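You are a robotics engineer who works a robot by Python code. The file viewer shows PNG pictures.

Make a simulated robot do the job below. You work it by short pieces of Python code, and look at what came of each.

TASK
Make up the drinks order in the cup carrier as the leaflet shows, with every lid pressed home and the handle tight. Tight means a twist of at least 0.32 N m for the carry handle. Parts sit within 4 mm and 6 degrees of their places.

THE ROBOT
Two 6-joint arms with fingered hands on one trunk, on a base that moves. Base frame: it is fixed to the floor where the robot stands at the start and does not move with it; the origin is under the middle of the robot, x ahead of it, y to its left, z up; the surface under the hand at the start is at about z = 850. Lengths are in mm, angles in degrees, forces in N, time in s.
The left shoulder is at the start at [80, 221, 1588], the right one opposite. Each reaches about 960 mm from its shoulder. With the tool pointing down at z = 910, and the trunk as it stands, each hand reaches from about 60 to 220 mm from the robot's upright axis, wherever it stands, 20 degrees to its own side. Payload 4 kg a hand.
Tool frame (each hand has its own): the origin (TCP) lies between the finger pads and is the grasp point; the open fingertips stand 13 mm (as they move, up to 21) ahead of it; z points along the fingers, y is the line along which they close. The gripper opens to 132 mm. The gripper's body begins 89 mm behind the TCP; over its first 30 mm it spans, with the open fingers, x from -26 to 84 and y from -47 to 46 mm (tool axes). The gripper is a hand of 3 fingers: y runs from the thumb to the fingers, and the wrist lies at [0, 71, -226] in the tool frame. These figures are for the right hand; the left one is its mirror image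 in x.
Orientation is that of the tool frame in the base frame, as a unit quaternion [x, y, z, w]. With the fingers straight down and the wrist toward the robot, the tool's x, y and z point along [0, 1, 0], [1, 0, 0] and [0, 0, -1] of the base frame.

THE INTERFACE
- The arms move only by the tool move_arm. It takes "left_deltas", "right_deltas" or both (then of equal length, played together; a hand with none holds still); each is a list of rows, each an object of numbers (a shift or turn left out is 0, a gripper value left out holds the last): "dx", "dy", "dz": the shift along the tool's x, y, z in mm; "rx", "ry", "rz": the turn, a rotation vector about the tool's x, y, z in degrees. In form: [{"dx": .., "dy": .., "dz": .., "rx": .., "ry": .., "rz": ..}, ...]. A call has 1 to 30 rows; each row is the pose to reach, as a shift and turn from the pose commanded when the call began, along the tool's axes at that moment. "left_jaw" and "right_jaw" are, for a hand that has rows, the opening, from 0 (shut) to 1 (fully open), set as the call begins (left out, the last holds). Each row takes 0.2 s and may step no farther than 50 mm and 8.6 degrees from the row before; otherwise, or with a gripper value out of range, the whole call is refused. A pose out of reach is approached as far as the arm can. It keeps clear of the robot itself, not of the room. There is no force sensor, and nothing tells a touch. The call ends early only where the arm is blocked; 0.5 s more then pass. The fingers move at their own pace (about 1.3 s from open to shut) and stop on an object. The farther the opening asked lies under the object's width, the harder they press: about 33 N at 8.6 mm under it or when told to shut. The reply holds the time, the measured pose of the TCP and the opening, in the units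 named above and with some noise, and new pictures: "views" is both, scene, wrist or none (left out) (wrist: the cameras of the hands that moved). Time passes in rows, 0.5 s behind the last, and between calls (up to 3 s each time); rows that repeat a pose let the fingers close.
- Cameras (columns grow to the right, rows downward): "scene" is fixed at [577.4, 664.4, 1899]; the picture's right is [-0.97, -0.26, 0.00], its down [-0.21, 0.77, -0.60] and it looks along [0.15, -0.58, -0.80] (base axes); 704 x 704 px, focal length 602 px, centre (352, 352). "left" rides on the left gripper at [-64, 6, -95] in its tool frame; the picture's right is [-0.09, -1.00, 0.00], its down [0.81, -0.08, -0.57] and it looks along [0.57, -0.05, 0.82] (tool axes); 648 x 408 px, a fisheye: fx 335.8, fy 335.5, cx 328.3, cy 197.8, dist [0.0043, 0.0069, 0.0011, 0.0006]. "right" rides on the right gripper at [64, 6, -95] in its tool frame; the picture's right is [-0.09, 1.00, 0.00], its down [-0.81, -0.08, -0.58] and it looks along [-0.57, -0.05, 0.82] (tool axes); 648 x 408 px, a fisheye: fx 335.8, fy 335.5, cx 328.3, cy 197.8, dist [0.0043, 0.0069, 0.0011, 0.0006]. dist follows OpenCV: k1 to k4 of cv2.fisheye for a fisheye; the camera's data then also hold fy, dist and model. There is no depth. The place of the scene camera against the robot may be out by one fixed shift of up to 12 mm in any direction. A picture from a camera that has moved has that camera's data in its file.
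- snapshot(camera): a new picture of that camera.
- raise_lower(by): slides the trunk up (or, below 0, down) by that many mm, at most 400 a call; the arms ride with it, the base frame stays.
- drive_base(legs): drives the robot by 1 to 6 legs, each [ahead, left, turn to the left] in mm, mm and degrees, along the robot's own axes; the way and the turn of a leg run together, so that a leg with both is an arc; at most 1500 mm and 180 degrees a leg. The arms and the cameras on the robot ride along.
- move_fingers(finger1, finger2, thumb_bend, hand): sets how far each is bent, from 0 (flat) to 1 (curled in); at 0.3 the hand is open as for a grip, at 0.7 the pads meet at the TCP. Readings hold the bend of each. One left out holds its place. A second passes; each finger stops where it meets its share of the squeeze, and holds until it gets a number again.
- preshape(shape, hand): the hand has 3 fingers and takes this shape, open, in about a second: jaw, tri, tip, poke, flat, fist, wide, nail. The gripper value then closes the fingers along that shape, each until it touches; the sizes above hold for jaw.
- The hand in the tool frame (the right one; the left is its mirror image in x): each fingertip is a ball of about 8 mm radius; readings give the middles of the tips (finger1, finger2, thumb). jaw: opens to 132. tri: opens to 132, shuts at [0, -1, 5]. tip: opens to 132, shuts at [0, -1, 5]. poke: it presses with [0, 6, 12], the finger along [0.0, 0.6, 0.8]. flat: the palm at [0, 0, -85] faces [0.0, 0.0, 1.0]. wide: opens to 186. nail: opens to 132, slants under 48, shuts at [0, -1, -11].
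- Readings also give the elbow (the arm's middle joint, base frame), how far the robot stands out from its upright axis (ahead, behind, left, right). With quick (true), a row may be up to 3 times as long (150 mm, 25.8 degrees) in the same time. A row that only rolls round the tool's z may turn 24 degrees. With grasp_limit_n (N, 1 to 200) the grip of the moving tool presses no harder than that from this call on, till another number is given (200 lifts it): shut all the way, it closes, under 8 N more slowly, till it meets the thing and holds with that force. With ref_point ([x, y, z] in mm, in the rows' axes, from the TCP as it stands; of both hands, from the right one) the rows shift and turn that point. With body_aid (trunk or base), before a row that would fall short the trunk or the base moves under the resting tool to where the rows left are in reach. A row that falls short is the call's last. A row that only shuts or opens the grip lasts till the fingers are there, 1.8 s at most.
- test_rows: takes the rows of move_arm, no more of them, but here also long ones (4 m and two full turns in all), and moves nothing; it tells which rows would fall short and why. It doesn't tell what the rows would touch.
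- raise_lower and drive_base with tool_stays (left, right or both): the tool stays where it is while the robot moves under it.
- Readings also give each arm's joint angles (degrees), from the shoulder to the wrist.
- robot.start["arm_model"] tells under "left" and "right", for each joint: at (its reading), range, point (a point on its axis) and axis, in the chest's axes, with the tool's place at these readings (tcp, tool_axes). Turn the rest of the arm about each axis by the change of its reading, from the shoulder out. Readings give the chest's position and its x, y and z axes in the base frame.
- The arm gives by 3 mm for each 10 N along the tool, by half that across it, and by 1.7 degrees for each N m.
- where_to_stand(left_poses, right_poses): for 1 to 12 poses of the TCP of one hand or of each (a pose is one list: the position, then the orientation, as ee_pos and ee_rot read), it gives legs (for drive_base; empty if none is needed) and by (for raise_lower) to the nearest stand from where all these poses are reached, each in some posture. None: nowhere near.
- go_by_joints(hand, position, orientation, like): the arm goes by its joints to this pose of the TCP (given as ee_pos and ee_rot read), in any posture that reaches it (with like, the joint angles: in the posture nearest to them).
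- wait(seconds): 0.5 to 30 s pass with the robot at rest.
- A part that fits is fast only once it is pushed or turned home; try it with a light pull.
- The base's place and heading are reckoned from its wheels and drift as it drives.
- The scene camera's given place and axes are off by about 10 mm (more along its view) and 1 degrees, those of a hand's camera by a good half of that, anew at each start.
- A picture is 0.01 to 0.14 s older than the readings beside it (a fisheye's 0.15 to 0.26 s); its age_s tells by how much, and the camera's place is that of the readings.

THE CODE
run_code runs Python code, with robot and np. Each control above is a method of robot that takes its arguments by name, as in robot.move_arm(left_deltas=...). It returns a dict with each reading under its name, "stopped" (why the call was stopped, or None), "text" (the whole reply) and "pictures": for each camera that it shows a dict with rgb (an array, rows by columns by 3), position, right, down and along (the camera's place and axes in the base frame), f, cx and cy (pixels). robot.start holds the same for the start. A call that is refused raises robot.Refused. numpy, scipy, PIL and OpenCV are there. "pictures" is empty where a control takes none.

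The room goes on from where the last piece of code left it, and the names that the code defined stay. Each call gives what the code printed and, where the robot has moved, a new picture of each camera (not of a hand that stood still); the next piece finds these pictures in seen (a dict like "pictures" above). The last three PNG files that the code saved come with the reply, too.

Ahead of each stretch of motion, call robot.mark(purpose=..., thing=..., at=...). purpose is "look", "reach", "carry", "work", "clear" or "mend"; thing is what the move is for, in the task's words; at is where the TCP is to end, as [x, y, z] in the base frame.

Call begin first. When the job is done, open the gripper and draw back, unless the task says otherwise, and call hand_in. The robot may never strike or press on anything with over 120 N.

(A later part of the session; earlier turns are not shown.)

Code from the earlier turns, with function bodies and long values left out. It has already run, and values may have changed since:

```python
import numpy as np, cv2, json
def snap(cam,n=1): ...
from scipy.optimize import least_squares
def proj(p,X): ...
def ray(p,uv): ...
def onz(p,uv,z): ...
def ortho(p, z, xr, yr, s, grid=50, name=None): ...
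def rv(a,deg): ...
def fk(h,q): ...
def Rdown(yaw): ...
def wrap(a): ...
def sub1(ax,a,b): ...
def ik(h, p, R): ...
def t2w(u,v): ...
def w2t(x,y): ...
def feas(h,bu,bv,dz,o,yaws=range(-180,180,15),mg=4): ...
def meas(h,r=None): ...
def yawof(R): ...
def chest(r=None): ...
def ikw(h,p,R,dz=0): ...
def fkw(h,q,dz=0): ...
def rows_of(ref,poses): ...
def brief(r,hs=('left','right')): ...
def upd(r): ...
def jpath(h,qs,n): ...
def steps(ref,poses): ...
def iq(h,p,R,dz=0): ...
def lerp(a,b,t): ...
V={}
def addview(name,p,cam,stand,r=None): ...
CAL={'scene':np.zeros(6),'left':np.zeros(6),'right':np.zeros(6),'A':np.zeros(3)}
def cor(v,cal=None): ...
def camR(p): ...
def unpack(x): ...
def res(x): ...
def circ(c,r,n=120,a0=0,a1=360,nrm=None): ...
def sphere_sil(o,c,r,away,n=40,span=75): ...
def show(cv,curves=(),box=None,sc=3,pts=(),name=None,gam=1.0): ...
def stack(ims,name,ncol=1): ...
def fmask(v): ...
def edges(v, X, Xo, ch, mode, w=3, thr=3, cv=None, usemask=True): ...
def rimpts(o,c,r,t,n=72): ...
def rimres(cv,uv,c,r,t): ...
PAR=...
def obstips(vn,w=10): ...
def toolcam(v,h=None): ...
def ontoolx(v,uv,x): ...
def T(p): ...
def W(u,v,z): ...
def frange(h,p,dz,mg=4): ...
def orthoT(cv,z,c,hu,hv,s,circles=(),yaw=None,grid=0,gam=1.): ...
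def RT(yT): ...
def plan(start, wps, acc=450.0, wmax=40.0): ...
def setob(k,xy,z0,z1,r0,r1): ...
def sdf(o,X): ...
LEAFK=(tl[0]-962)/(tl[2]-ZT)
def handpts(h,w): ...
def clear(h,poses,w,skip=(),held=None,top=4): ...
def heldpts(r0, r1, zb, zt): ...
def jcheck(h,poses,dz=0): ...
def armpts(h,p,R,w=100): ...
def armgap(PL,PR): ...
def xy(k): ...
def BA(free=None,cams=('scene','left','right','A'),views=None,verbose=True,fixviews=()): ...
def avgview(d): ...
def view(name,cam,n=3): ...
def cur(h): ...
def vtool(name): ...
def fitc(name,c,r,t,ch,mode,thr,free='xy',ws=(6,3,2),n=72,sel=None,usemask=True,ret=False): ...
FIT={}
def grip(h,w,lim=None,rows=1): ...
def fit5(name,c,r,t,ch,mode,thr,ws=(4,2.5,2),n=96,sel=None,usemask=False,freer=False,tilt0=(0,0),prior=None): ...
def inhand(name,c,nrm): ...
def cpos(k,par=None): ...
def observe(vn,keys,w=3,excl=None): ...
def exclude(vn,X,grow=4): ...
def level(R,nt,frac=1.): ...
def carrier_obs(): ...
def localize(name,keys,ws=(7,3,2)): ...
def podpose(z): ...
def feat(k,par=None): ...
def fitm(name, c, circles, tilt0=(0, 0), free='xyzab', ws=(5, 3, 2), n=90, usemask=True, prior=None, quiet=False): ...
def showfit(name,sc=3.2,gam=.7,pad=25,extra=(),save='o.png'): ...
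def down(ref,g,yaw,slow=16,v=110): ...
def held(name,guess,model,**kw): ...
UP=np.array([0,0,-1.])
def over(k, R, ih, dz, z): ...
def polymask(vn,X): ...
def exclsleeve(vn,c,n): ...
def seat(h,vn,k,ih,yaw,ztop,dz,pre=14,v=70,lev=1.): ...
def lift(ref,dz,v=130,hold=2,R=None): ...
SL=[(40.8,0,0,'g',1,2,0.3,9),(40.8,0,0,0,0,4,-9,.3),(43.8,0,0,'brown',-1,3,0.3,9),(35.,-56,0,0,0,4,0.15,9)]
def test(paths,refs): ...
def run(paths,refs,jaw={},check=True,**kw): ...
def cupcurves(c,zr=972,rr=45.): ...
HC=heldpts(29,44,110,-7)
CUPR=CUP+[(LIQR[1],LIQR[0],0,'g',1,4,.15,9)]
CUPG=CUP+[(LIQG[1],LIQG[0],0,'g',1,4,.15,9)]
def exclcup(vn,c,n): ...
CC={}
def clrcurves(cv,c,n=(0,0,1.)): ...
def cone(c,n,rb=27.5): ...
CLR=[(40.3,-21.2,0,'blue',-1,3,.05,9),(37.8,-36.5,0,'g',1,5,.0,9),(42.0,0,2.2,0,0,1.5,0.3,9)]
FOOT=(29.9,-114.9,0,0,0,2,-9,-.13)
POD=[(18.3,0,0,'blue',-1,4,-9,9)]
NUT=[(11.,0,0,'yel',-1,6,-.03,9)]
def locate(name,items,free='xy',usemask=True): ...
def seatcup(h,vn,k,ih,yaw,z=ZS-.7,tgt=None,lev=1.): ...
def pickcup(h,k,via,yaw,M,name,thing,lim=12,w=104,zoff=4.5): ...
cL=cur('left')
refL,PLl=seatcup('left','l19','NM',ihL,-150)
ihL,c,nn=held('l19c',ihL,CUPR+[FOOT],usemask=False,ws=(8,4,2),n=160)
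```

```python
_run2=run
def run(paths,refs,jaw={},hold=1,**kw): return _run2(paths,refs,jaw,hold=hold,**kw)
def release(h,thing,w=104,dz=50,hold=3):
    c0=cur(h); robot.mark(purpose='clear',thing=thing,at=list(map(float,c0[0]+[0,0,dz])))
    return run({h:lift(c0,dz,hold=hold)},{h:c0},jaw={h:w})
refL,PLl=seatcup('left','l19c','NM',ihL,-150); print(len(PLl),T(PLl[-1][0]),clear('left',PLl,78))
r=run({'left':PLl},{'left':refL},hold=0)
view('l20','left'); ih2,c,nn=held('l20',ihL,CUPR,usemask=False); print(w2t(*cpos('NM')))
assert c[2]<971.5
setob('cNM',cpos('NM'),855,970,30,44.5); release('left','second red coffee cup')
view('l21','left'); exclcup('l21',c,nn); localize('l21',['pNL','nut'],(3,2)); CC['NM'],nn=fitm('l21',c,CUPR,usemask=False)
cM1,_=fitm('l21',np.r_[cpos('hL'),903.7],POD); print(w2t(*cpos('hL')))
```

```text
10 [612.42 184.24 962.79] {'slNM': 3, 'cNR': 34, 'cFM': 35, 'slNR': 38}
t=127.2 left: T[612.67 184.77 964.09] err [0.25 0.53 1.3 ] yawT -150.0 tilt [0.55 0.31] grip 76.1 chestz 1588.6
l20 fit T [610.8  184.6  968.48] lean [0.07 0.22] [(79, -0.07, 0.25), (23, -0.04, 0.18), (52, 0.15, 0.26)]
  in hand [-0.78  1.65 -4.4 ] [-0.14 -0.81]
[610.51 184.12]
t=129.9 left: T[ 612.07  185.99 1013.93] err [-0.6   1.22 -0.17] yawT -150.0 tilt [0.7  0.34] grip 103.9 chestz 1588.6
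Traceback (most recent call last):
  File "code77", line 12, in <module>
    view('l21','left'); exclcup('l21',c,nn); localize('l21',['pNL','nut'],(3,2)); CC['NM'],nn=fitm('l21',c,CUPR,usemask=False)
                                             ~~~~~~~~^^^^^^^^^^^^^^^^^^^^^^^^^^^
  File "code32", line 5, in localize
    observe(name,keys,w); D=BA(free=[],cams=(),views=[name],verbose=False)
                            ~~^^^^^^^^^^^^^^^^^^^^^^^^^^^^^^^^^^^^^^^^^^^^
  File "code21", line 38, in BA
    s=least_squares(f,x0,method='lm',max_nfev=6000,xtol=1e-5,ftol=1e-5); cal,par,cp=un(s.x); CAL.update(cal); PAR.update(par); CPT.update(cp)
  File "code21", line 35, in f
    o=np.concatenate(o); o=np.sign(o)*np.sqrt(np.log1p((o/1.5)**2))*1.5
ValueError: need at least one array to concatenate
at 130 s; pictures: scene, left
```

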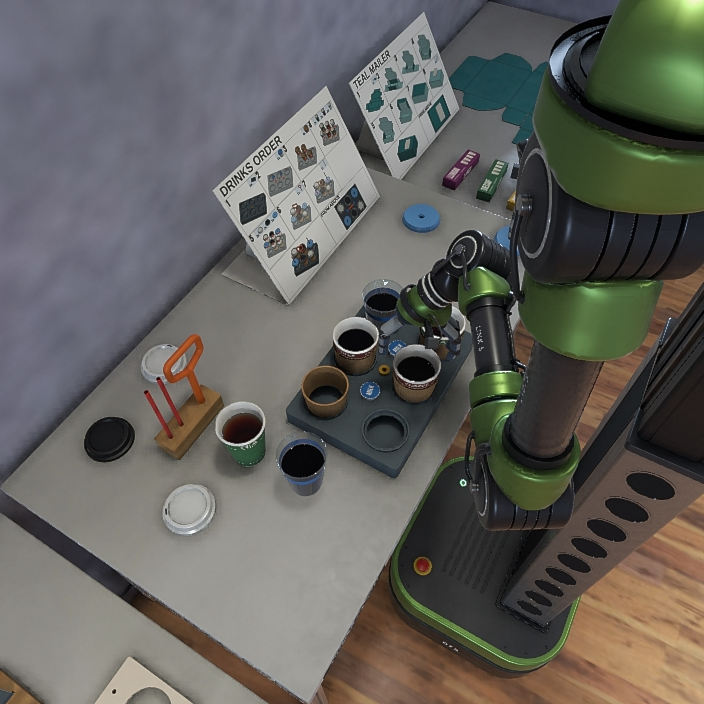

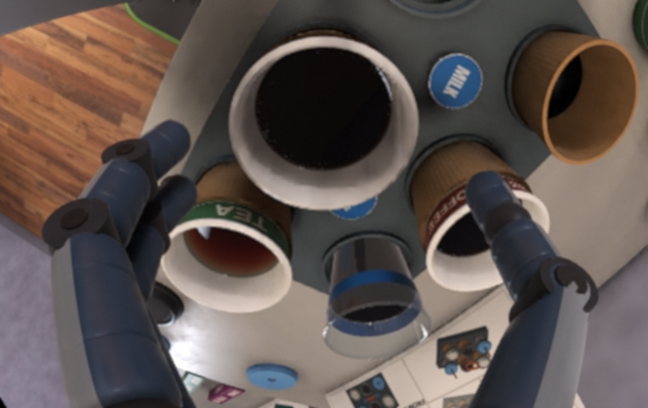

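```python
CC['NM'],nn=fitm('l21',c,CUPR,usemask=False); cM1,_=fitm('l21',np.r_[cpos('hL'),903.7],POD); print(w2t(*cpos('hL')))
ihL=pickcup('left','G2',[(W(690,300,1028),-140,220,60)],-125,CUPG,'l22','second green tea cup')
cL=cur('left')
PLl=plan(cL,[(cL[0]+[0,0,116],-127,140,35),(over('FL',RT(-135),ihL,110,1074),-135,140)],acc=300)
cl=clear('left',PLl,78,held=HC,top=5); print(len(PLl),jcheck('left',PLl),cl)
dn=[(over('FL',RT(-135),ihL,110,z),RT(-135)) for z in (1074,1020,963)]; print(clear('left',dn,102))
assert sorted(cl.values())[1]>10
robot.mark(purpose='carry',thing='second green tea cup',at=list(map(float,np.r_[cpos('FL'),964])))
r=run({'left':PLl},{'left':cL},hold=2)
view('l23','left'); ihL,c,nn=held('l23',ihL,CUPG+[FOOT],usemask=False,ws=(8,4,2),n=160); exclcup('l23',c,nn); showfit('l23',2.2)
locate('l23',[(CUPR,CC['NM']),(CUPR,CC['FM']),(POD,cM1),(SL[:3],W(741,298,946.5))])
```

```text
l21 fit T [609.24 185.8  971.03] lean [0.27 0.03] [(89, 0.03, 0.1), (21, -0.05, 0.1), (50, -0.04, 0.08)]
l21 fit T [676.89 243.27 902.88] lean [-0.25 -0.03] [(90, -0.01, 0.06)]
[676.87 241.67]
11 margin 20 maxstep 9 elbow z 1212 q [   1.    0.    0.  100.  -32.  -77. -125.] {'cNM': 31, 'G2': 36, 'cFM': 49, 'C1': 52} {'C1': 37, 'slFL': 57, 'carrier': 65, 'ringFL': 79}
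t=133.5 left: T[ 824.44  446.99 1013.62] err [ 1.87 -1.37 -1.38] yawT -125.0 tilt [ 0.17 -0.14] grip 103.9 chestz 1587.3
l22a fit T [822.78 448.25 964.42] lean [0. 0.] [(87, -0.1, 0.27), (15, 0.03, 0.46), (50, 0.1, 0.22)]
t=135.0 left: T[821.07 448.3  960.95] err [-2.12 -0.52  1.03] yawT -124.9 tilt [-0.07 -0.12] grip 103.9 chestz 1587.3
t 136.6 grip 77.9 tips [[-12.2, 46.5, 4.7], [11.3, 46.3, 4.7], [-0.2, -48.7, 3.9]] pos [819.97 448.09 962.1 ] None
l22b fit T [821.65 447.91 964.47] lean [0.22 0.03] [(85, -0.05, 0.24), (22, 0.05, 0.16), (53, 0.0, 0.06)]
  in hand [ 0.92 -0.1  -3.73] [ 0.15 -0.  ]
13 margin 21 maxstep 4 elbow z 1211 q [ -25.   -7.    0.  119.  -37.  -94. -119.] {'table': 7, 'slFL': 18, 'C1': 35, 'cFM': 43, 'slFM': 47}
{'slFL': 11, 'cFM': 20, 'slFM': 24, 'M1': 47}
t=140.0 left: T[ 744.1   298.89 1071.88] err [ 1.38 -0.5  -2.12] yawT -135.1 tilt [-0.19 -0.05] grip 75.7 chestz 1587.3
l23 fit T [ 744.63  297.66 1075.97] lean [ 0.57 -0.21] [(138, -0.14, 0.28), (39, 0.12, 0.21), (95, 0.18, 0.36), (29, 0.19, 0.19)]
  in hand [ 1.24  0.51 -4.09] [ 0.45 -0.08]
   ref [609. 186. 971.] off [-2.53 -0.5   0.  ] 138
   ref [742. 183. 968.] off [0. 0. 0.] 0
   ref [677. 243. 903.] off [0.16 2.11 0.  ] 72
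   ref [741. 298. 946.] off [ 0.08 -2.3   0.  ] 29
at 140 s; pictures: scene, left, o.png
```

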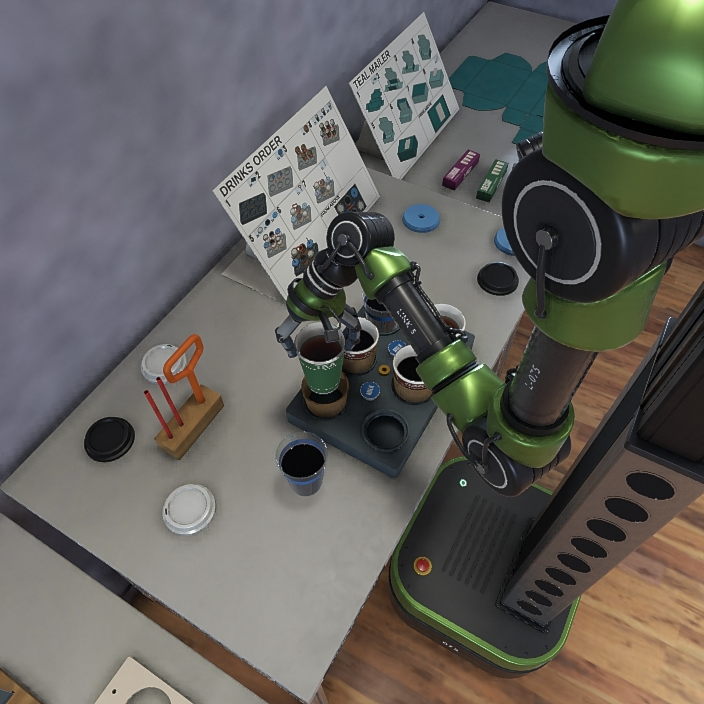

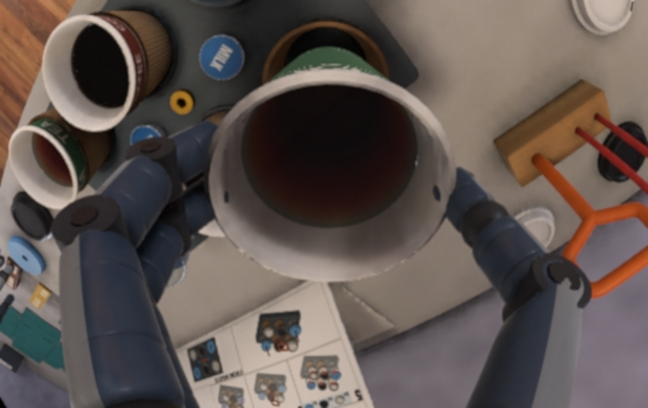

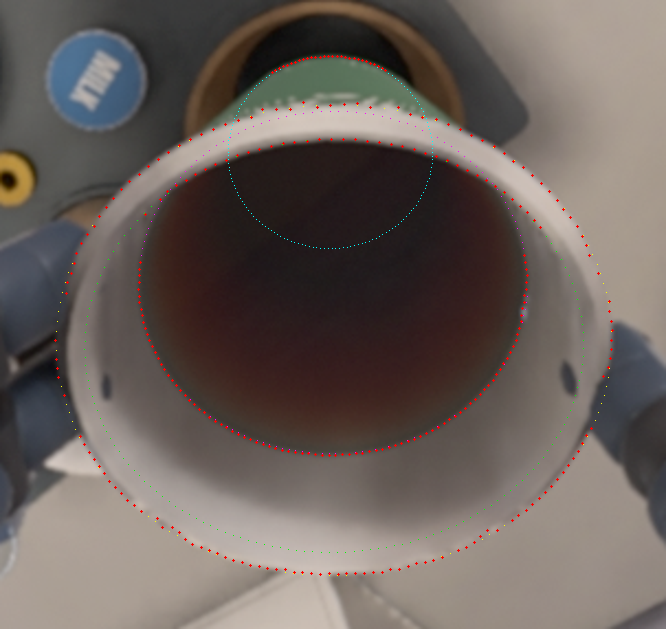

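```python
CC['NM']=W(610.5,184.6,968.2)
locate('l23',[(NUT,np.r_[cpos('nut'),PAR['znut']]),(CUPR,CC['NM']),(CUPG,np.r_[CC['NR'][:2],968.2]),(POD,np.r_[cpos('hL'),903.5])])
refL,PLl=seatcup('left','l23','FL',ihL,-135); print(len(PLl),T(PLl[-1][0]),clear('left',PLl,78))
r=run({'left':PLl},{'left':refL},hold=0)
view('l24','left'); ih2,c,nn=held('l24',ihL,CUPG,usemask=False); print(w2t(*cpos('FL')))
assert c[2]<971.5
setob('cFL',cpos('FL'),855,970,30,44.5); release('left','second green tea cup')
view('l25','left'); exclcup('l25',c,nn); locate('l25',[(NUT,np.r_[cpos('nut'),PAR['znut']])],free='xyz'); CC['FL'],nn=fitm('l25',c,CUPG,usemask=False)
ihL=pickcup('left','C1',[(W(720,370,1022),-133,200,30)],-130,CLR,'l26','second clear cup',zoff=4.)
```

```text
ref [677. 184. 899.] off [-0.89  0.81  0.  ] 39
   ref [610. 185. 968.] off [-0.7   0.18  0.  ] 138
   ref [611.  70. 968.] off [-1.04  0.9   0.  ] 128
   ref [677. 242. 904.] off [0.1  0.29 0.  ] 72
10 [742.74 300.22 963.2 ] {'slFL': 4, 'cFM': 24, 'slFM': 29, 'M1': 51}
t=142.2 left: T[743.03 301.42 964.67] err [0.29 1.2  1.47] yawT -135.1 tilt [ 0.53 -0.25] grip 75.6 chestz 1587.3
l24 fit T [743.54 300.22 968.64] lean [-0.01 -0.06] [(77, 0.03, 0.24), (21, -0.03, 0.17), (53, -0.06, 0.1)]
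  in hand [ 1.25  0.47 -3.96] [ 0.59 -0.15]
[743.23 299.01]
t=145.1 left: T[ 742.57  301.08 1014.48] err [-0.46 -0.34 -0.19] yawT -135.0 tilt [ 0.53 -0.29] grip 104.4 chestz 1587.3
   ref [677. 184. 899.] off [ -1.22 -12.61 -17.12] 12
l25 fit T [742.33 298.87 967.53] lean [-3.71 -1.57] [(30, -0.11, 0.5), (3, -0.23, 1.26), (7, 0.09, 0.31)]
7 margin 28 maxstep 6 elbow z 1212 q [   1.  -20.    0.  119.  -30.  -73. -130.] {'cFL': 34, 'C1': 37, 'cFM': 47, 'slFL': 57} {'carrier': 65, 'cFL': 66, 'slFL': 68, 'ringNL': 79}
t=147.0 left: T[ 697.14  444.46 1015.5 ] err [ 0.4  -0.63  0.5 ] yawT -130.4 tilt [0.15 0.07] grip 104.4 chestz 1588.2
l26a fit T [696.57 445.83 963.08] lean [0. 0.] [(59, -0.01, 0.12), (63, -0.02, 0.1), (45, 0.04, 0.38)]
t=148.5 left: T[697.56 446.65 959.39] err [0.53 0.29 0.31] yawT -129.9 tilt [-0.05  0.11] grip 104.4 chestz 1588.2
t 150.3 grip 73.1 tips [[-12.2, 45.0, 4.9], [11.6, 47.5, 5.2], [-0.4, -43.5, 3.8]] pos [696.04 446.56 959.3 ] None
l26b fit T [698.49 443.45 961.21] lean [-0.65  0.91] [(60, -0.09, 0.26), (62, -0.13, 0.21), (50, 1.1, 1.16)]
  in hand [ 2.77  1.8  -2.  ] [-1.15 -0.31]
at 150 s; pictures: scene, left
```

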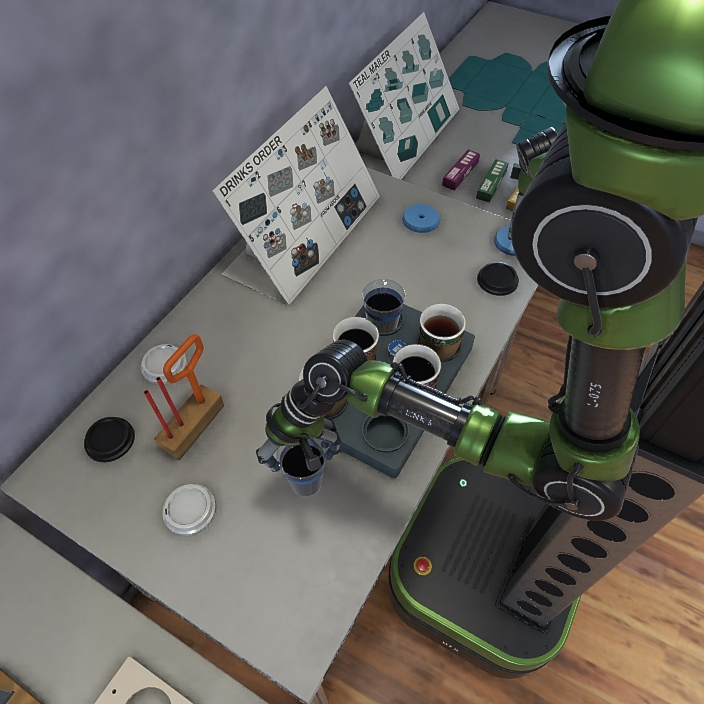

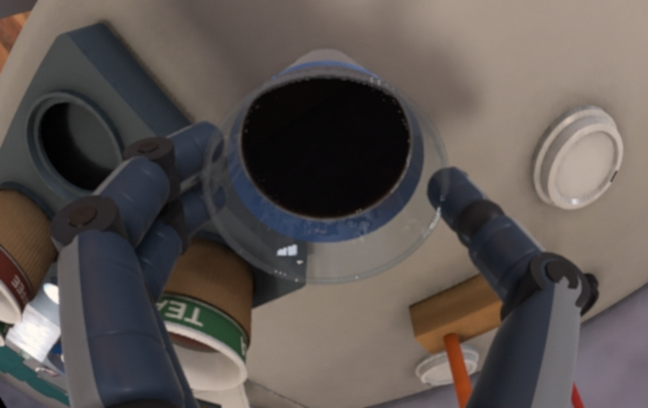

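```python
CAL['l25']=np.zeros(6); CC['FL'],nn=fitm('l25',W(743.2,300,968.3),CUPG,usemask=False)
def footx(vn,ih):
    p,R=vtool(vn); c,_=fitm(vn,p+R@ih[0],[(30.,-113.4,0,0,0,1.5,-9,-.13)],free='xy',ws=(6,3,2),n=200,usemask=False,quiet=True); print('foot',R.T@(c-p),FIT['q']); return R.T@(c-p)
footx('l26b',(np.array([0,1.5,-3.7]),UP)); footx('r27',(np.array([0,1.2,-3.7]),UP))
ihL=(np.array([0,1.5,-3.7]),UP)
cL=cur('left')
PLl=plan(cL,[(cL[0]+[0,0,70],-131,130,30),(W(625,370,1030),-134,140,40),(over('NL',RT(-137),ihL,110,1030),-137,130)],acc=300)
cl=clear('left',PLl,78,held=HC,top=5); print(len(PLl),jcheck('left',PLl),cl)
dn=[(over('NL',RT(-137),ihL,110,z),RT(-137)) for z in (1030,963)]; print(clear('left',dn,102))
assert sorted(cl.values())[1]>10
robot.mark(purpose='carry',thing='second clear cup',at=list(map(float,np.r_[cpos('NL'),963])))
r=run({'left':PLl},{'left':cL},hold=2)
view('l27','left'); ih2,c,nn=held('l27',(np.array([2.8,1.8,-2]),UP),CLR,usemask=False,ws=(6,3,2)); fx=footx('l27',ihL); exclcup('l27',c,nn)
locate('l27',[(CUPR,CC['NM']),(CUPG,CC['FL']),([(42.5,0,0,'g','ridge',.25,-9,.1)],np.r_[cpos('NL'),897.9])])
```

```text
l25 fit T [742.71 300.41 969.53] lean [ 0.42 -0.06] [(85, 0.04, 0.16), (23, -0.01, 0.2), (50, -0.07, 0.13)]
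foot [ 1.97  2.23 -3.7 ] [(35, -0.07, 0.37)]
foot [-2.22  0.88 -3.71] [(28, -0.05, 0.23)]
12 margin 19 maxstep 7 elbow z 1222 q [ -39.  -27.    0.  126.  -39.  -92. -102.] {'table': 5, 'ringNL': 25, 'carrier': 31, 'cNM': 37, 'M1': 43}
{'cNM': 22, 'slNM': 26, 'cFL': 44, 'slFL': 47}
t=153.2 left: T[ 612.3   300.92 1030.28] err [0.08 0.18 0.28] yawT -136.7 tilt [0.05 0.39] grip 72.9 chestz 1588.2
l27 fit T [ 615.37  295.61 1031.44] lean [ 0.91 -1.7 ] [(58, -0.03, 0.63), (61, -0.44, 0.69), (46, 0.45, 0.67)]
  in hand [ 5.96  1.4  -1.19] [1.62 0.19]
foot [ 1.5   0.47 -3.7 ] [(34, 0.03, 0.36)]
   ref [610. 185. 968.] off [0.94 0.33 0.  ] 10
   ref [743. 300. 970.] off [1.41 0.93 0.  ] 31
   ref [611. 300. 898.] off [0.36 1.19 0.  ] 29
at 153 s; pictures: scene, left
```

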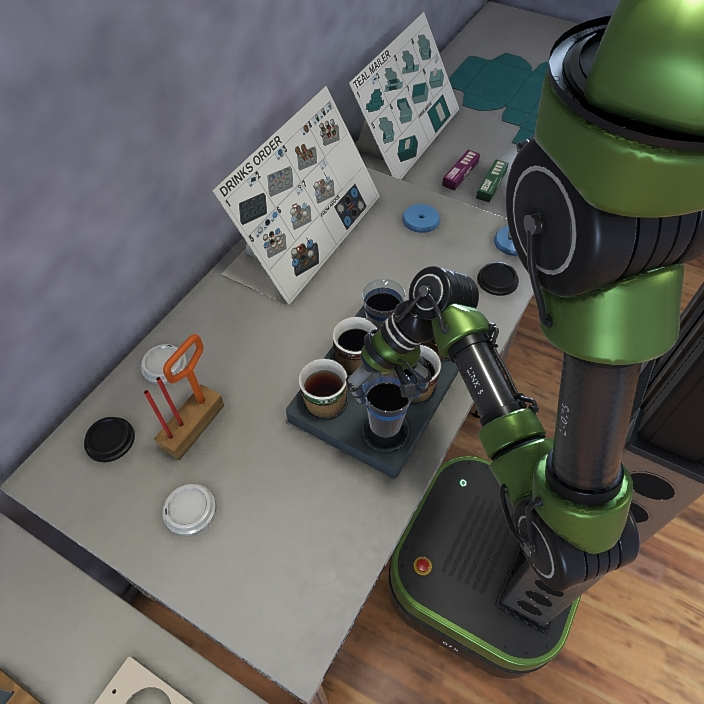

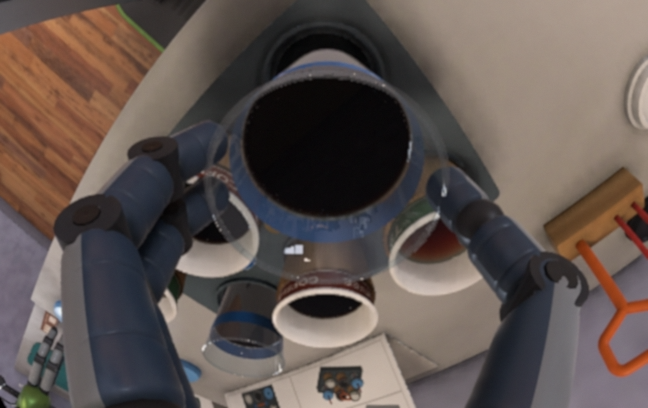

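```python
ihL=(np.array([0,1.2,-3.7]),UP)
refL,PLl=seatcup('left','l27','NL',ihL,-137,z=962.3+3.7,lev=0); print(len(PLl),T(PLl[-1][0]),clear('left',PLl,78))
r=run({'left':PLl},{'left':refL},hold=0)
assert cur('left')[0][2]<966
setob('cNL',cpos('NL'),855,970,30,44.5); release('left','second clear cup')
view('l28','left'); CC['NL'],nn=fitm('l28',np.r_[cpos('NL'),967],CLR,usemask=False); print(w2t(*cpos('NL')))
for k,M in (('NM',CUPR),('FL',CUPG),('FM',CUPR),('FR',CLR)): fitm('l28',np.r_[CC[k][:2],968.2 if M is not CLR else 967],M,free='xy'); print(k,T(CC[k]))
```

```text
8 [612.01 300.53 962.3 ] {'cNM': 24, 'slNM': 30, 'cFL': 46, 'slFL': 52}
t=155.2 left: T[611.51 299.26 964.15] err [-0.5  -1.28  1.85] yawT -137.1 tilt [-0.2  -0.24] grip 72.8 chestz 1588.3
t=157.9 left: T[ 611.13  298.48 1012.04] err [-0.39 -0.78 -2.11] yawT -137.2 tilt [-0.26 -0.26] grip 103.6 chestz 1588.2
l28 fit T [610.59 297.96 970.69] lean [-0.58  0.36] [(56, 0.25, 0.26), (63, -0.17, 0.17), (42, -0.15, 0.36)]
[611.13 299.71]
l28 fit T [612.47 182.   968.2 ] lean [0. 0.] [(50, 0.32, 0.32), (21, -0.34, 0.34), (24, -0.65, 0.65)]
NM [610.5 184.6 968.2]
l28 fit T [747.67 298.04 968.2 ] lean [0. 0.] [(57, 0.29, 0.29), (24, -0.11, 0.29), (28, -0.45, 0.45)]
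FL [742.71 300.41 969.53]
l28 fit T [745.74 180.52 968.2 ] lean [0. 0.] [(90, 0.63, 0.63), (37, -0.39, 0.52), (35, -0.12, 0.17)]
FM [742.  183.2 968. ]
l28 fit T [747.24  61.07 967.  ] lean [0. 0.] [(47, -0.05, 0.26), (42, 0.07, 0.27), (39, 0.19, 0.39)]
FR [742.4  68.2 967.6]
at 158 s; pictures: scene, left
```

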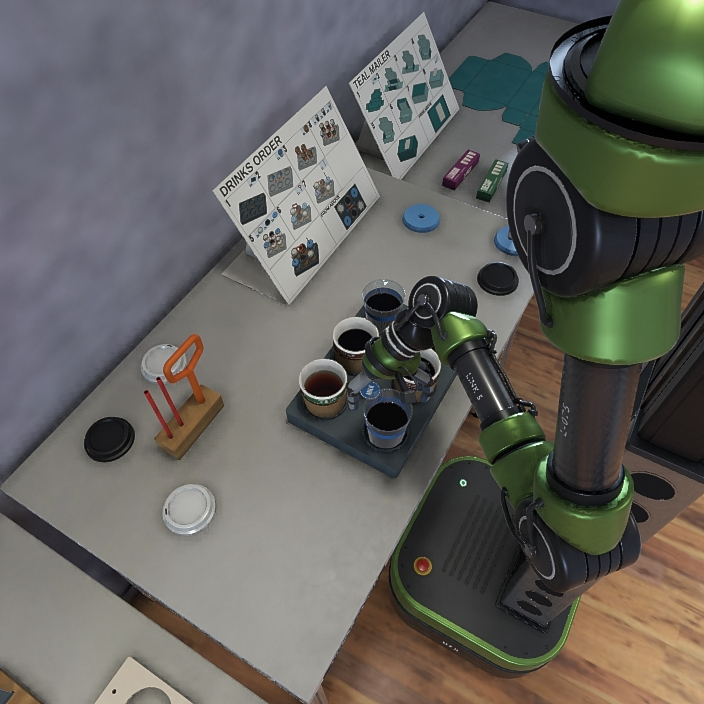

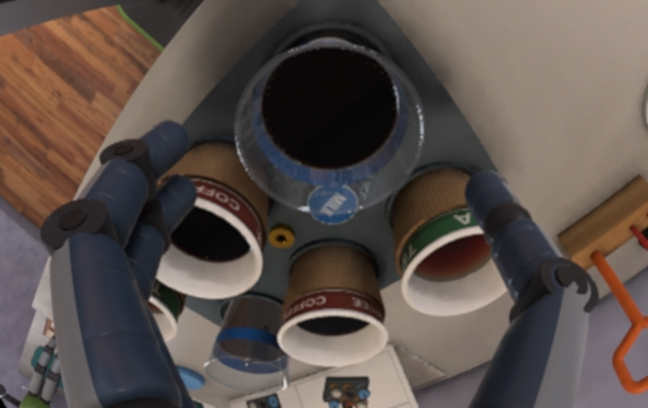

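```python
for k,uv in dict(W1=(851.7,597),W2=(1098,375),K1=(1074.5,563),K2=(583,-197.4),B1=(596,-333.4),B2=(826.7,-291)).items(): PAR[k+'x'],PAR[k+'y']=t2w(*uv)
cL=cur('left')
PLl=plan(cL,[(W(690,420,1020),-128,220,60),(W(830,580,975),-120,220,40),(np.r_[xy('W1'),920],-118,130)])
print(len(PLl),jcheck('left',PLl),clear('left',PLl,112),clear('left',[(np.r_[xy('W1'),z],RT(-118)) for z in (920,864)],112,skip=('W1',)),jcheck('left',[(np.r_[xy('W1'),z],RT(-118)) for z in (920,864)]))
robot.mark(purpose='reach',thing='white lid',at=list(map(float,np.r_[xy('W1'),864])))
r=run({'left':PLl},{'left':cL},jaw={'left':112},hold=3)
view('l29','left'); view('r31','right'); view('s4','scene',8)
cv=cor(V['r9']); 
# rectify the leaflet's top view from the right hand's earlier picture
def leafpts(a,b):
    o=W(960,107.5,850); e1=W(0,-1,0); e2=W(LEAFK,0,1); e2/=np.linalg.norm(e2); return o+a[...,None]*e1+b[...,None]*e2
ims=[]
for n,(a0,a1,b0,b1) in (('r9',(240,380,0,100)),('r20',(40,180,0,100))):
    A,B=np.meshgrid(np.arange(a0,a1,1/5.5),np.arange(b1,b0,-1/5.5)); uv=proj(cor(V[n]),leafpts(A,B)).astype(np.float32)
    ims.append((255*(np.clip(cv2.remap(V[n]['f32'].astype(np.float32),uv[...,0],uv[...,1],cv2.INTER_CUBIC),0,255)/255)**.7).astype(np.uint8))
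stack(ims,'o.png',2)
```

```text
12 margin 24 maxstep 11 elbow z 1212 q [  19.   12.    0.   70.  -32.  -55. -126.] {'cNL': 31, 'cNM': 42, 'W1': 44, 'cFL': 55} {'table': 2, 'T2': 85, 'block': 89, 'handle': 92} margin 46 maxstep 60 elbow z 1229 q [  19.   15.    0.   55.  -37.  -45. -117.]
t=160.9 left: T[852.27 599.45 918.88] err [ 0.57  2.45 -1.12] yawT -117.8 tilt [ 0.07 -0.18] grip 111.7 chestz 1587.8
at 161 s; pictures: scene, left, o.png
```

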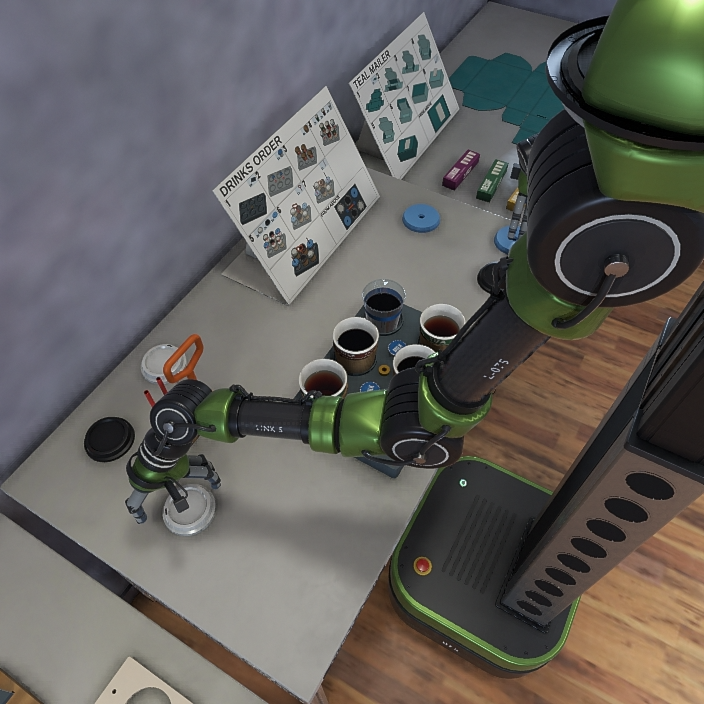

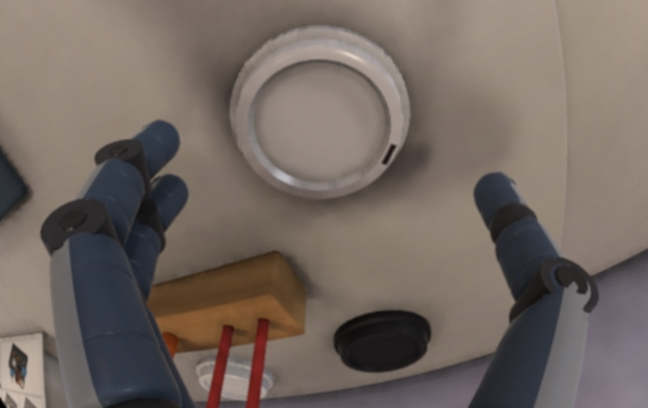

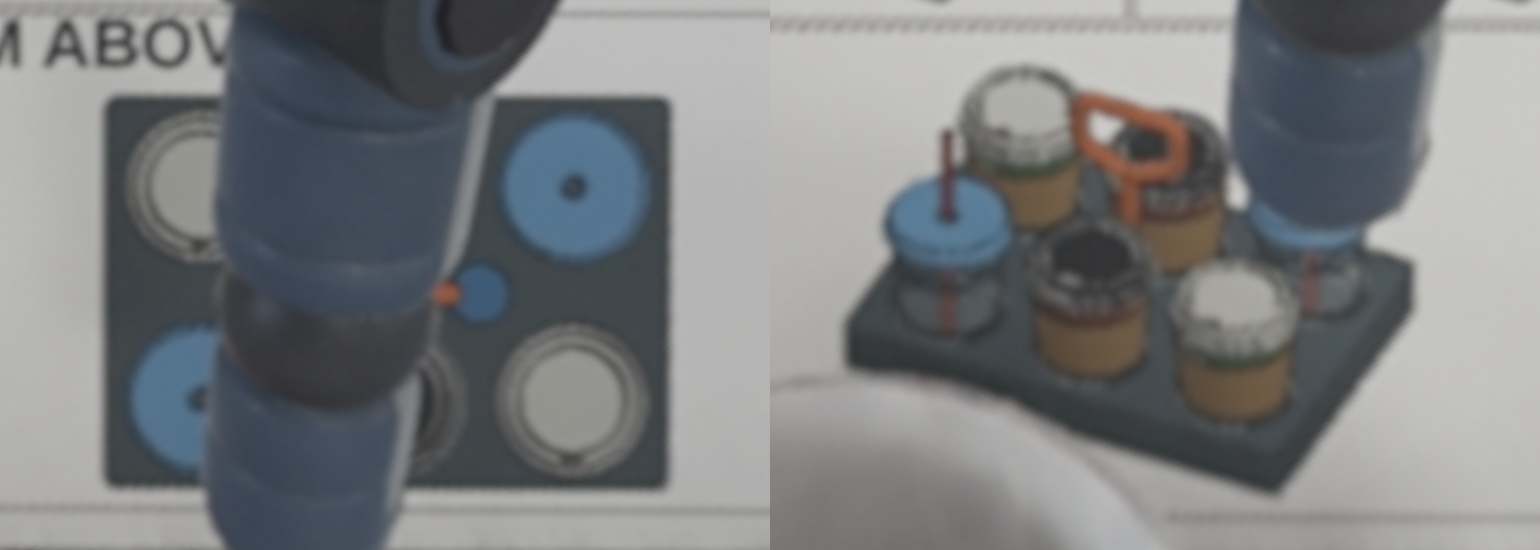

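```python
ims=[show(cor(V[n]),[],b,s,gam=g) for n,b,s,g in (('l29',(220,15,420,210),3.8,1.3),('r15',(250,280,400,385),5,1.3),('r31',(235,5,440,200),3.7,1.2),('r31',(285,305,405,385),6,1.2))]
stack(ims,'o.png',2)
```

```text
at 161 s; pictures: o.png
```

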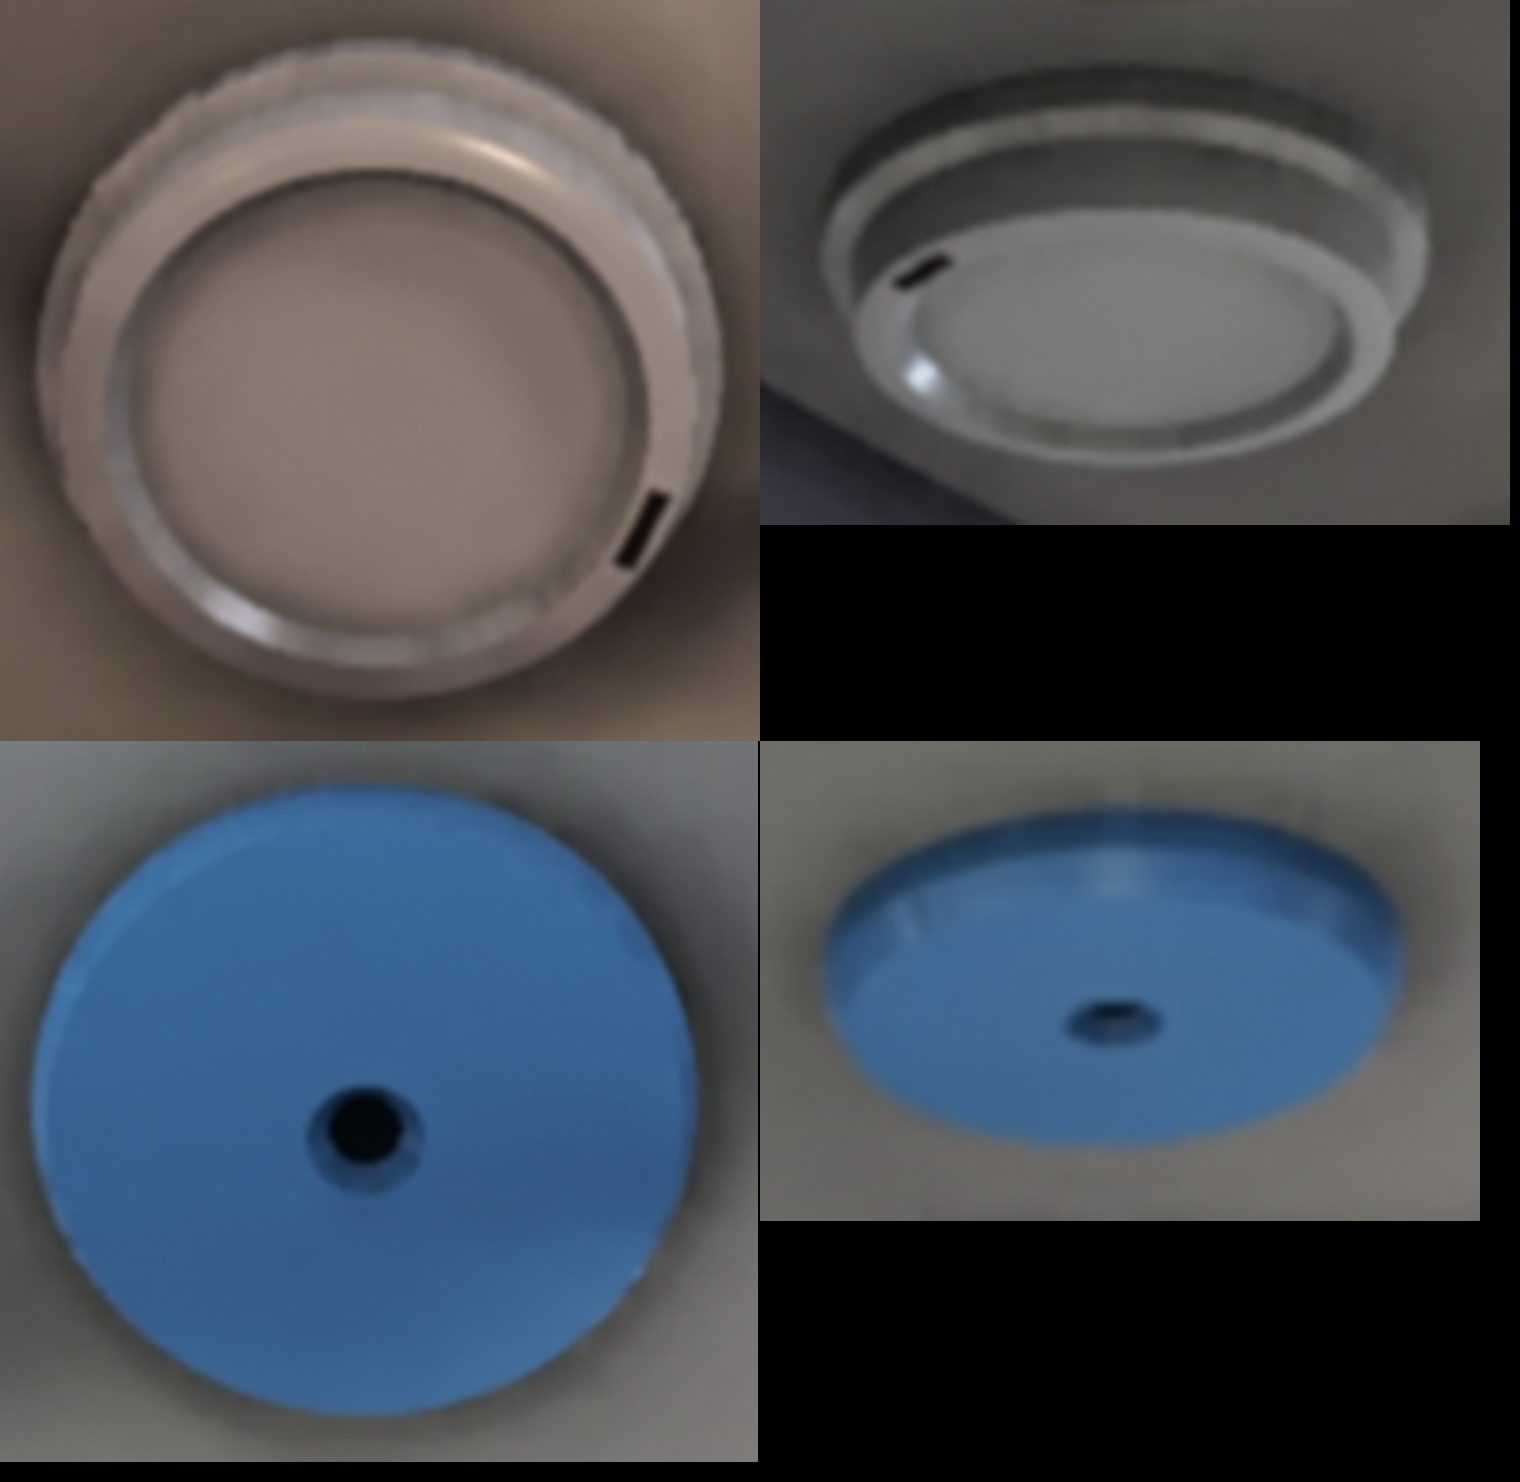

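```python
def fitprofile(views,circles,z0=849.5,ws=(5,3,2,1.5),fixz=(0,)):
    cs_=[list(c) for c in circles]; ctr={i:np.r_[c[:2],z0] for i,(n,c) in enumerate(views)}
    for w in ws:
        O=[]
        for i,(n,_) in enumerate(views):
            cv=cor(V[n])
            for j,(r,dz,t,ch,mode,thr,lo,hi) in enumerate(cs_):
                c=ctr[i]+[0,0,dz]; X,Xo,_=rimpts(cv['position'],c,r,t,100); uv,idx=edges(V[n],X,Xo,ch,mode,w,thr,cv)
                d=X[idx]-cv['position']; s=(d*(X[idx]-c)/r).sum(1)/np.abs(d[:,2]); m=(s>lo)&(s<hi)
                if m.sum()>4: O.append((cv,uv[m],i,j))
        nv=len(views); x0=np.r_[np.concatenate([ctr[i] for i in range(nv)]),np.array([c[:2] for c in cs_]).ravel()]
        def f(x):
            q=x[3*nv:].reshape(-1,2); e=[rimres(cv,uv,x[3*i:3*i+3]+[0,0,q[j,1]],q[j,0],cs_[j][2]) for cv,uv,i,j in O]
            return np.concatenate(e+[(x[2:3*nv:3]-z0)*.8,np.array([q[j,1]-circles[j][1] for j in fixz])*10,(x-x0)*.02])
        s=least_squares(f,x0,loss='soft_l1',f_scale=max(.4,w/5)); q=s.x[3*nv:].reshape(-1,2)
        for j,c in enumerate(cs_): c[0],c[1]=float(q[j,0]),float(q[j,1])
        ctr={i:s.x[3*i:3*i+3] for i in range(nv)}
    print([(round(c[0],1),round(c[1],1)) for c in cs_],[T(c) for c in ctr.values()],np.median(abs(s.fun)))
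    return [tuple(c) for c in cs_],ctr,O
def showprof(views,cs_,ctr,O,name,size=520):
    ims=[]
    for i,(n,_) in enumerate(views):
        cv=cor(V[n]); Xs=[circ(ctr[i]+[0,0,c[1]],c[0],130) for c in cs_]; u=proj(cv,np.vstack(Xs)); b=np.r_[u.min(0)-8,u.max(0)+8]
        ims.append(show(cv,Xs,b,size/max(b[2]-b[0],b[3]-b[1]),[uv for _,uv,ii,j in O if ii==i]))
    stack(ims,name,3)
HL0=[(47,0,0,0,0,1.5,-9,-.03),(47,8,0,0,0,1.5,-9,-.5),(42,10,0,0,0,1.5,-9,-.5),(40,21,0,0,0,1.5,-9,9),(34.5,21,0,0,0,1.5,0,9),(47,8,0,0,0,1.5,.03,.2)]
vw=[('l29',xy('W1')),('r15',xy('W2')),('r14',xy('W2')),('l26b',xy('W1')),('l13',xy('W1')),('lB',xy('W1'))]
HL,ctr,O=fitprofile(vw,HL0,ws=(3,2.5,2,1.5)); showprof(vw,HL,ctr,O,'o.png')
BL0=[(47,0,0,'blue',-1,4,-9,-.03),(47,8,0,'g',-1,1.5,-9,-.5),(42,14,0,'blue',-1,4,.75,9),(8,14,0,'g',1,2,-9,9),(47,8,0,'blue',-1,4,.03,.45)]
vb=[('r31',xy('B1')),('r31',xy('B2')),('r26',xy('B2')),('r0',xy('B1')),('l17',xy('B2')),('r0',xy('B2'))]
BL,ctrb,O=fitprofile(vb,BL0); showprof(vb,BL,ctrb,O,'o2.png')
```

```text
[(47.6, 0.0), (46.6, 6.4), (42.2, 8.1), (40.6, 19.2), (33.2, 23.1), (46.6, 10.6)] [array([851.85, 596.82, 850.66]), array([1094.55,  374.05,  851.02]), array([1097.16,  373.62,  849.6 ]), array([858.76, 601.79, 843.21]), array([848.36, 594.68, 852.75]), array([853.09, 597.11, 841.45])] 0.3170254757149259
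[(47.3, 0.0), (46.8, 6.5), (43.0, 13.7), (7.7, 11.4), (47.0, 5.5)] [array([ 594.52, -328.27,  850.99]), array([ 828.07, -288.04,  849.22]), array([ 824.24, -293.54,  849.64]), array([ 593.55, -330.15,  849.75]), array([ 829.52, -296.61,  845.12]), array([ 825.75, -289.82,  849.53])] 0.11787811147120185
at 161 s; pictures: o.png, o2.png
```

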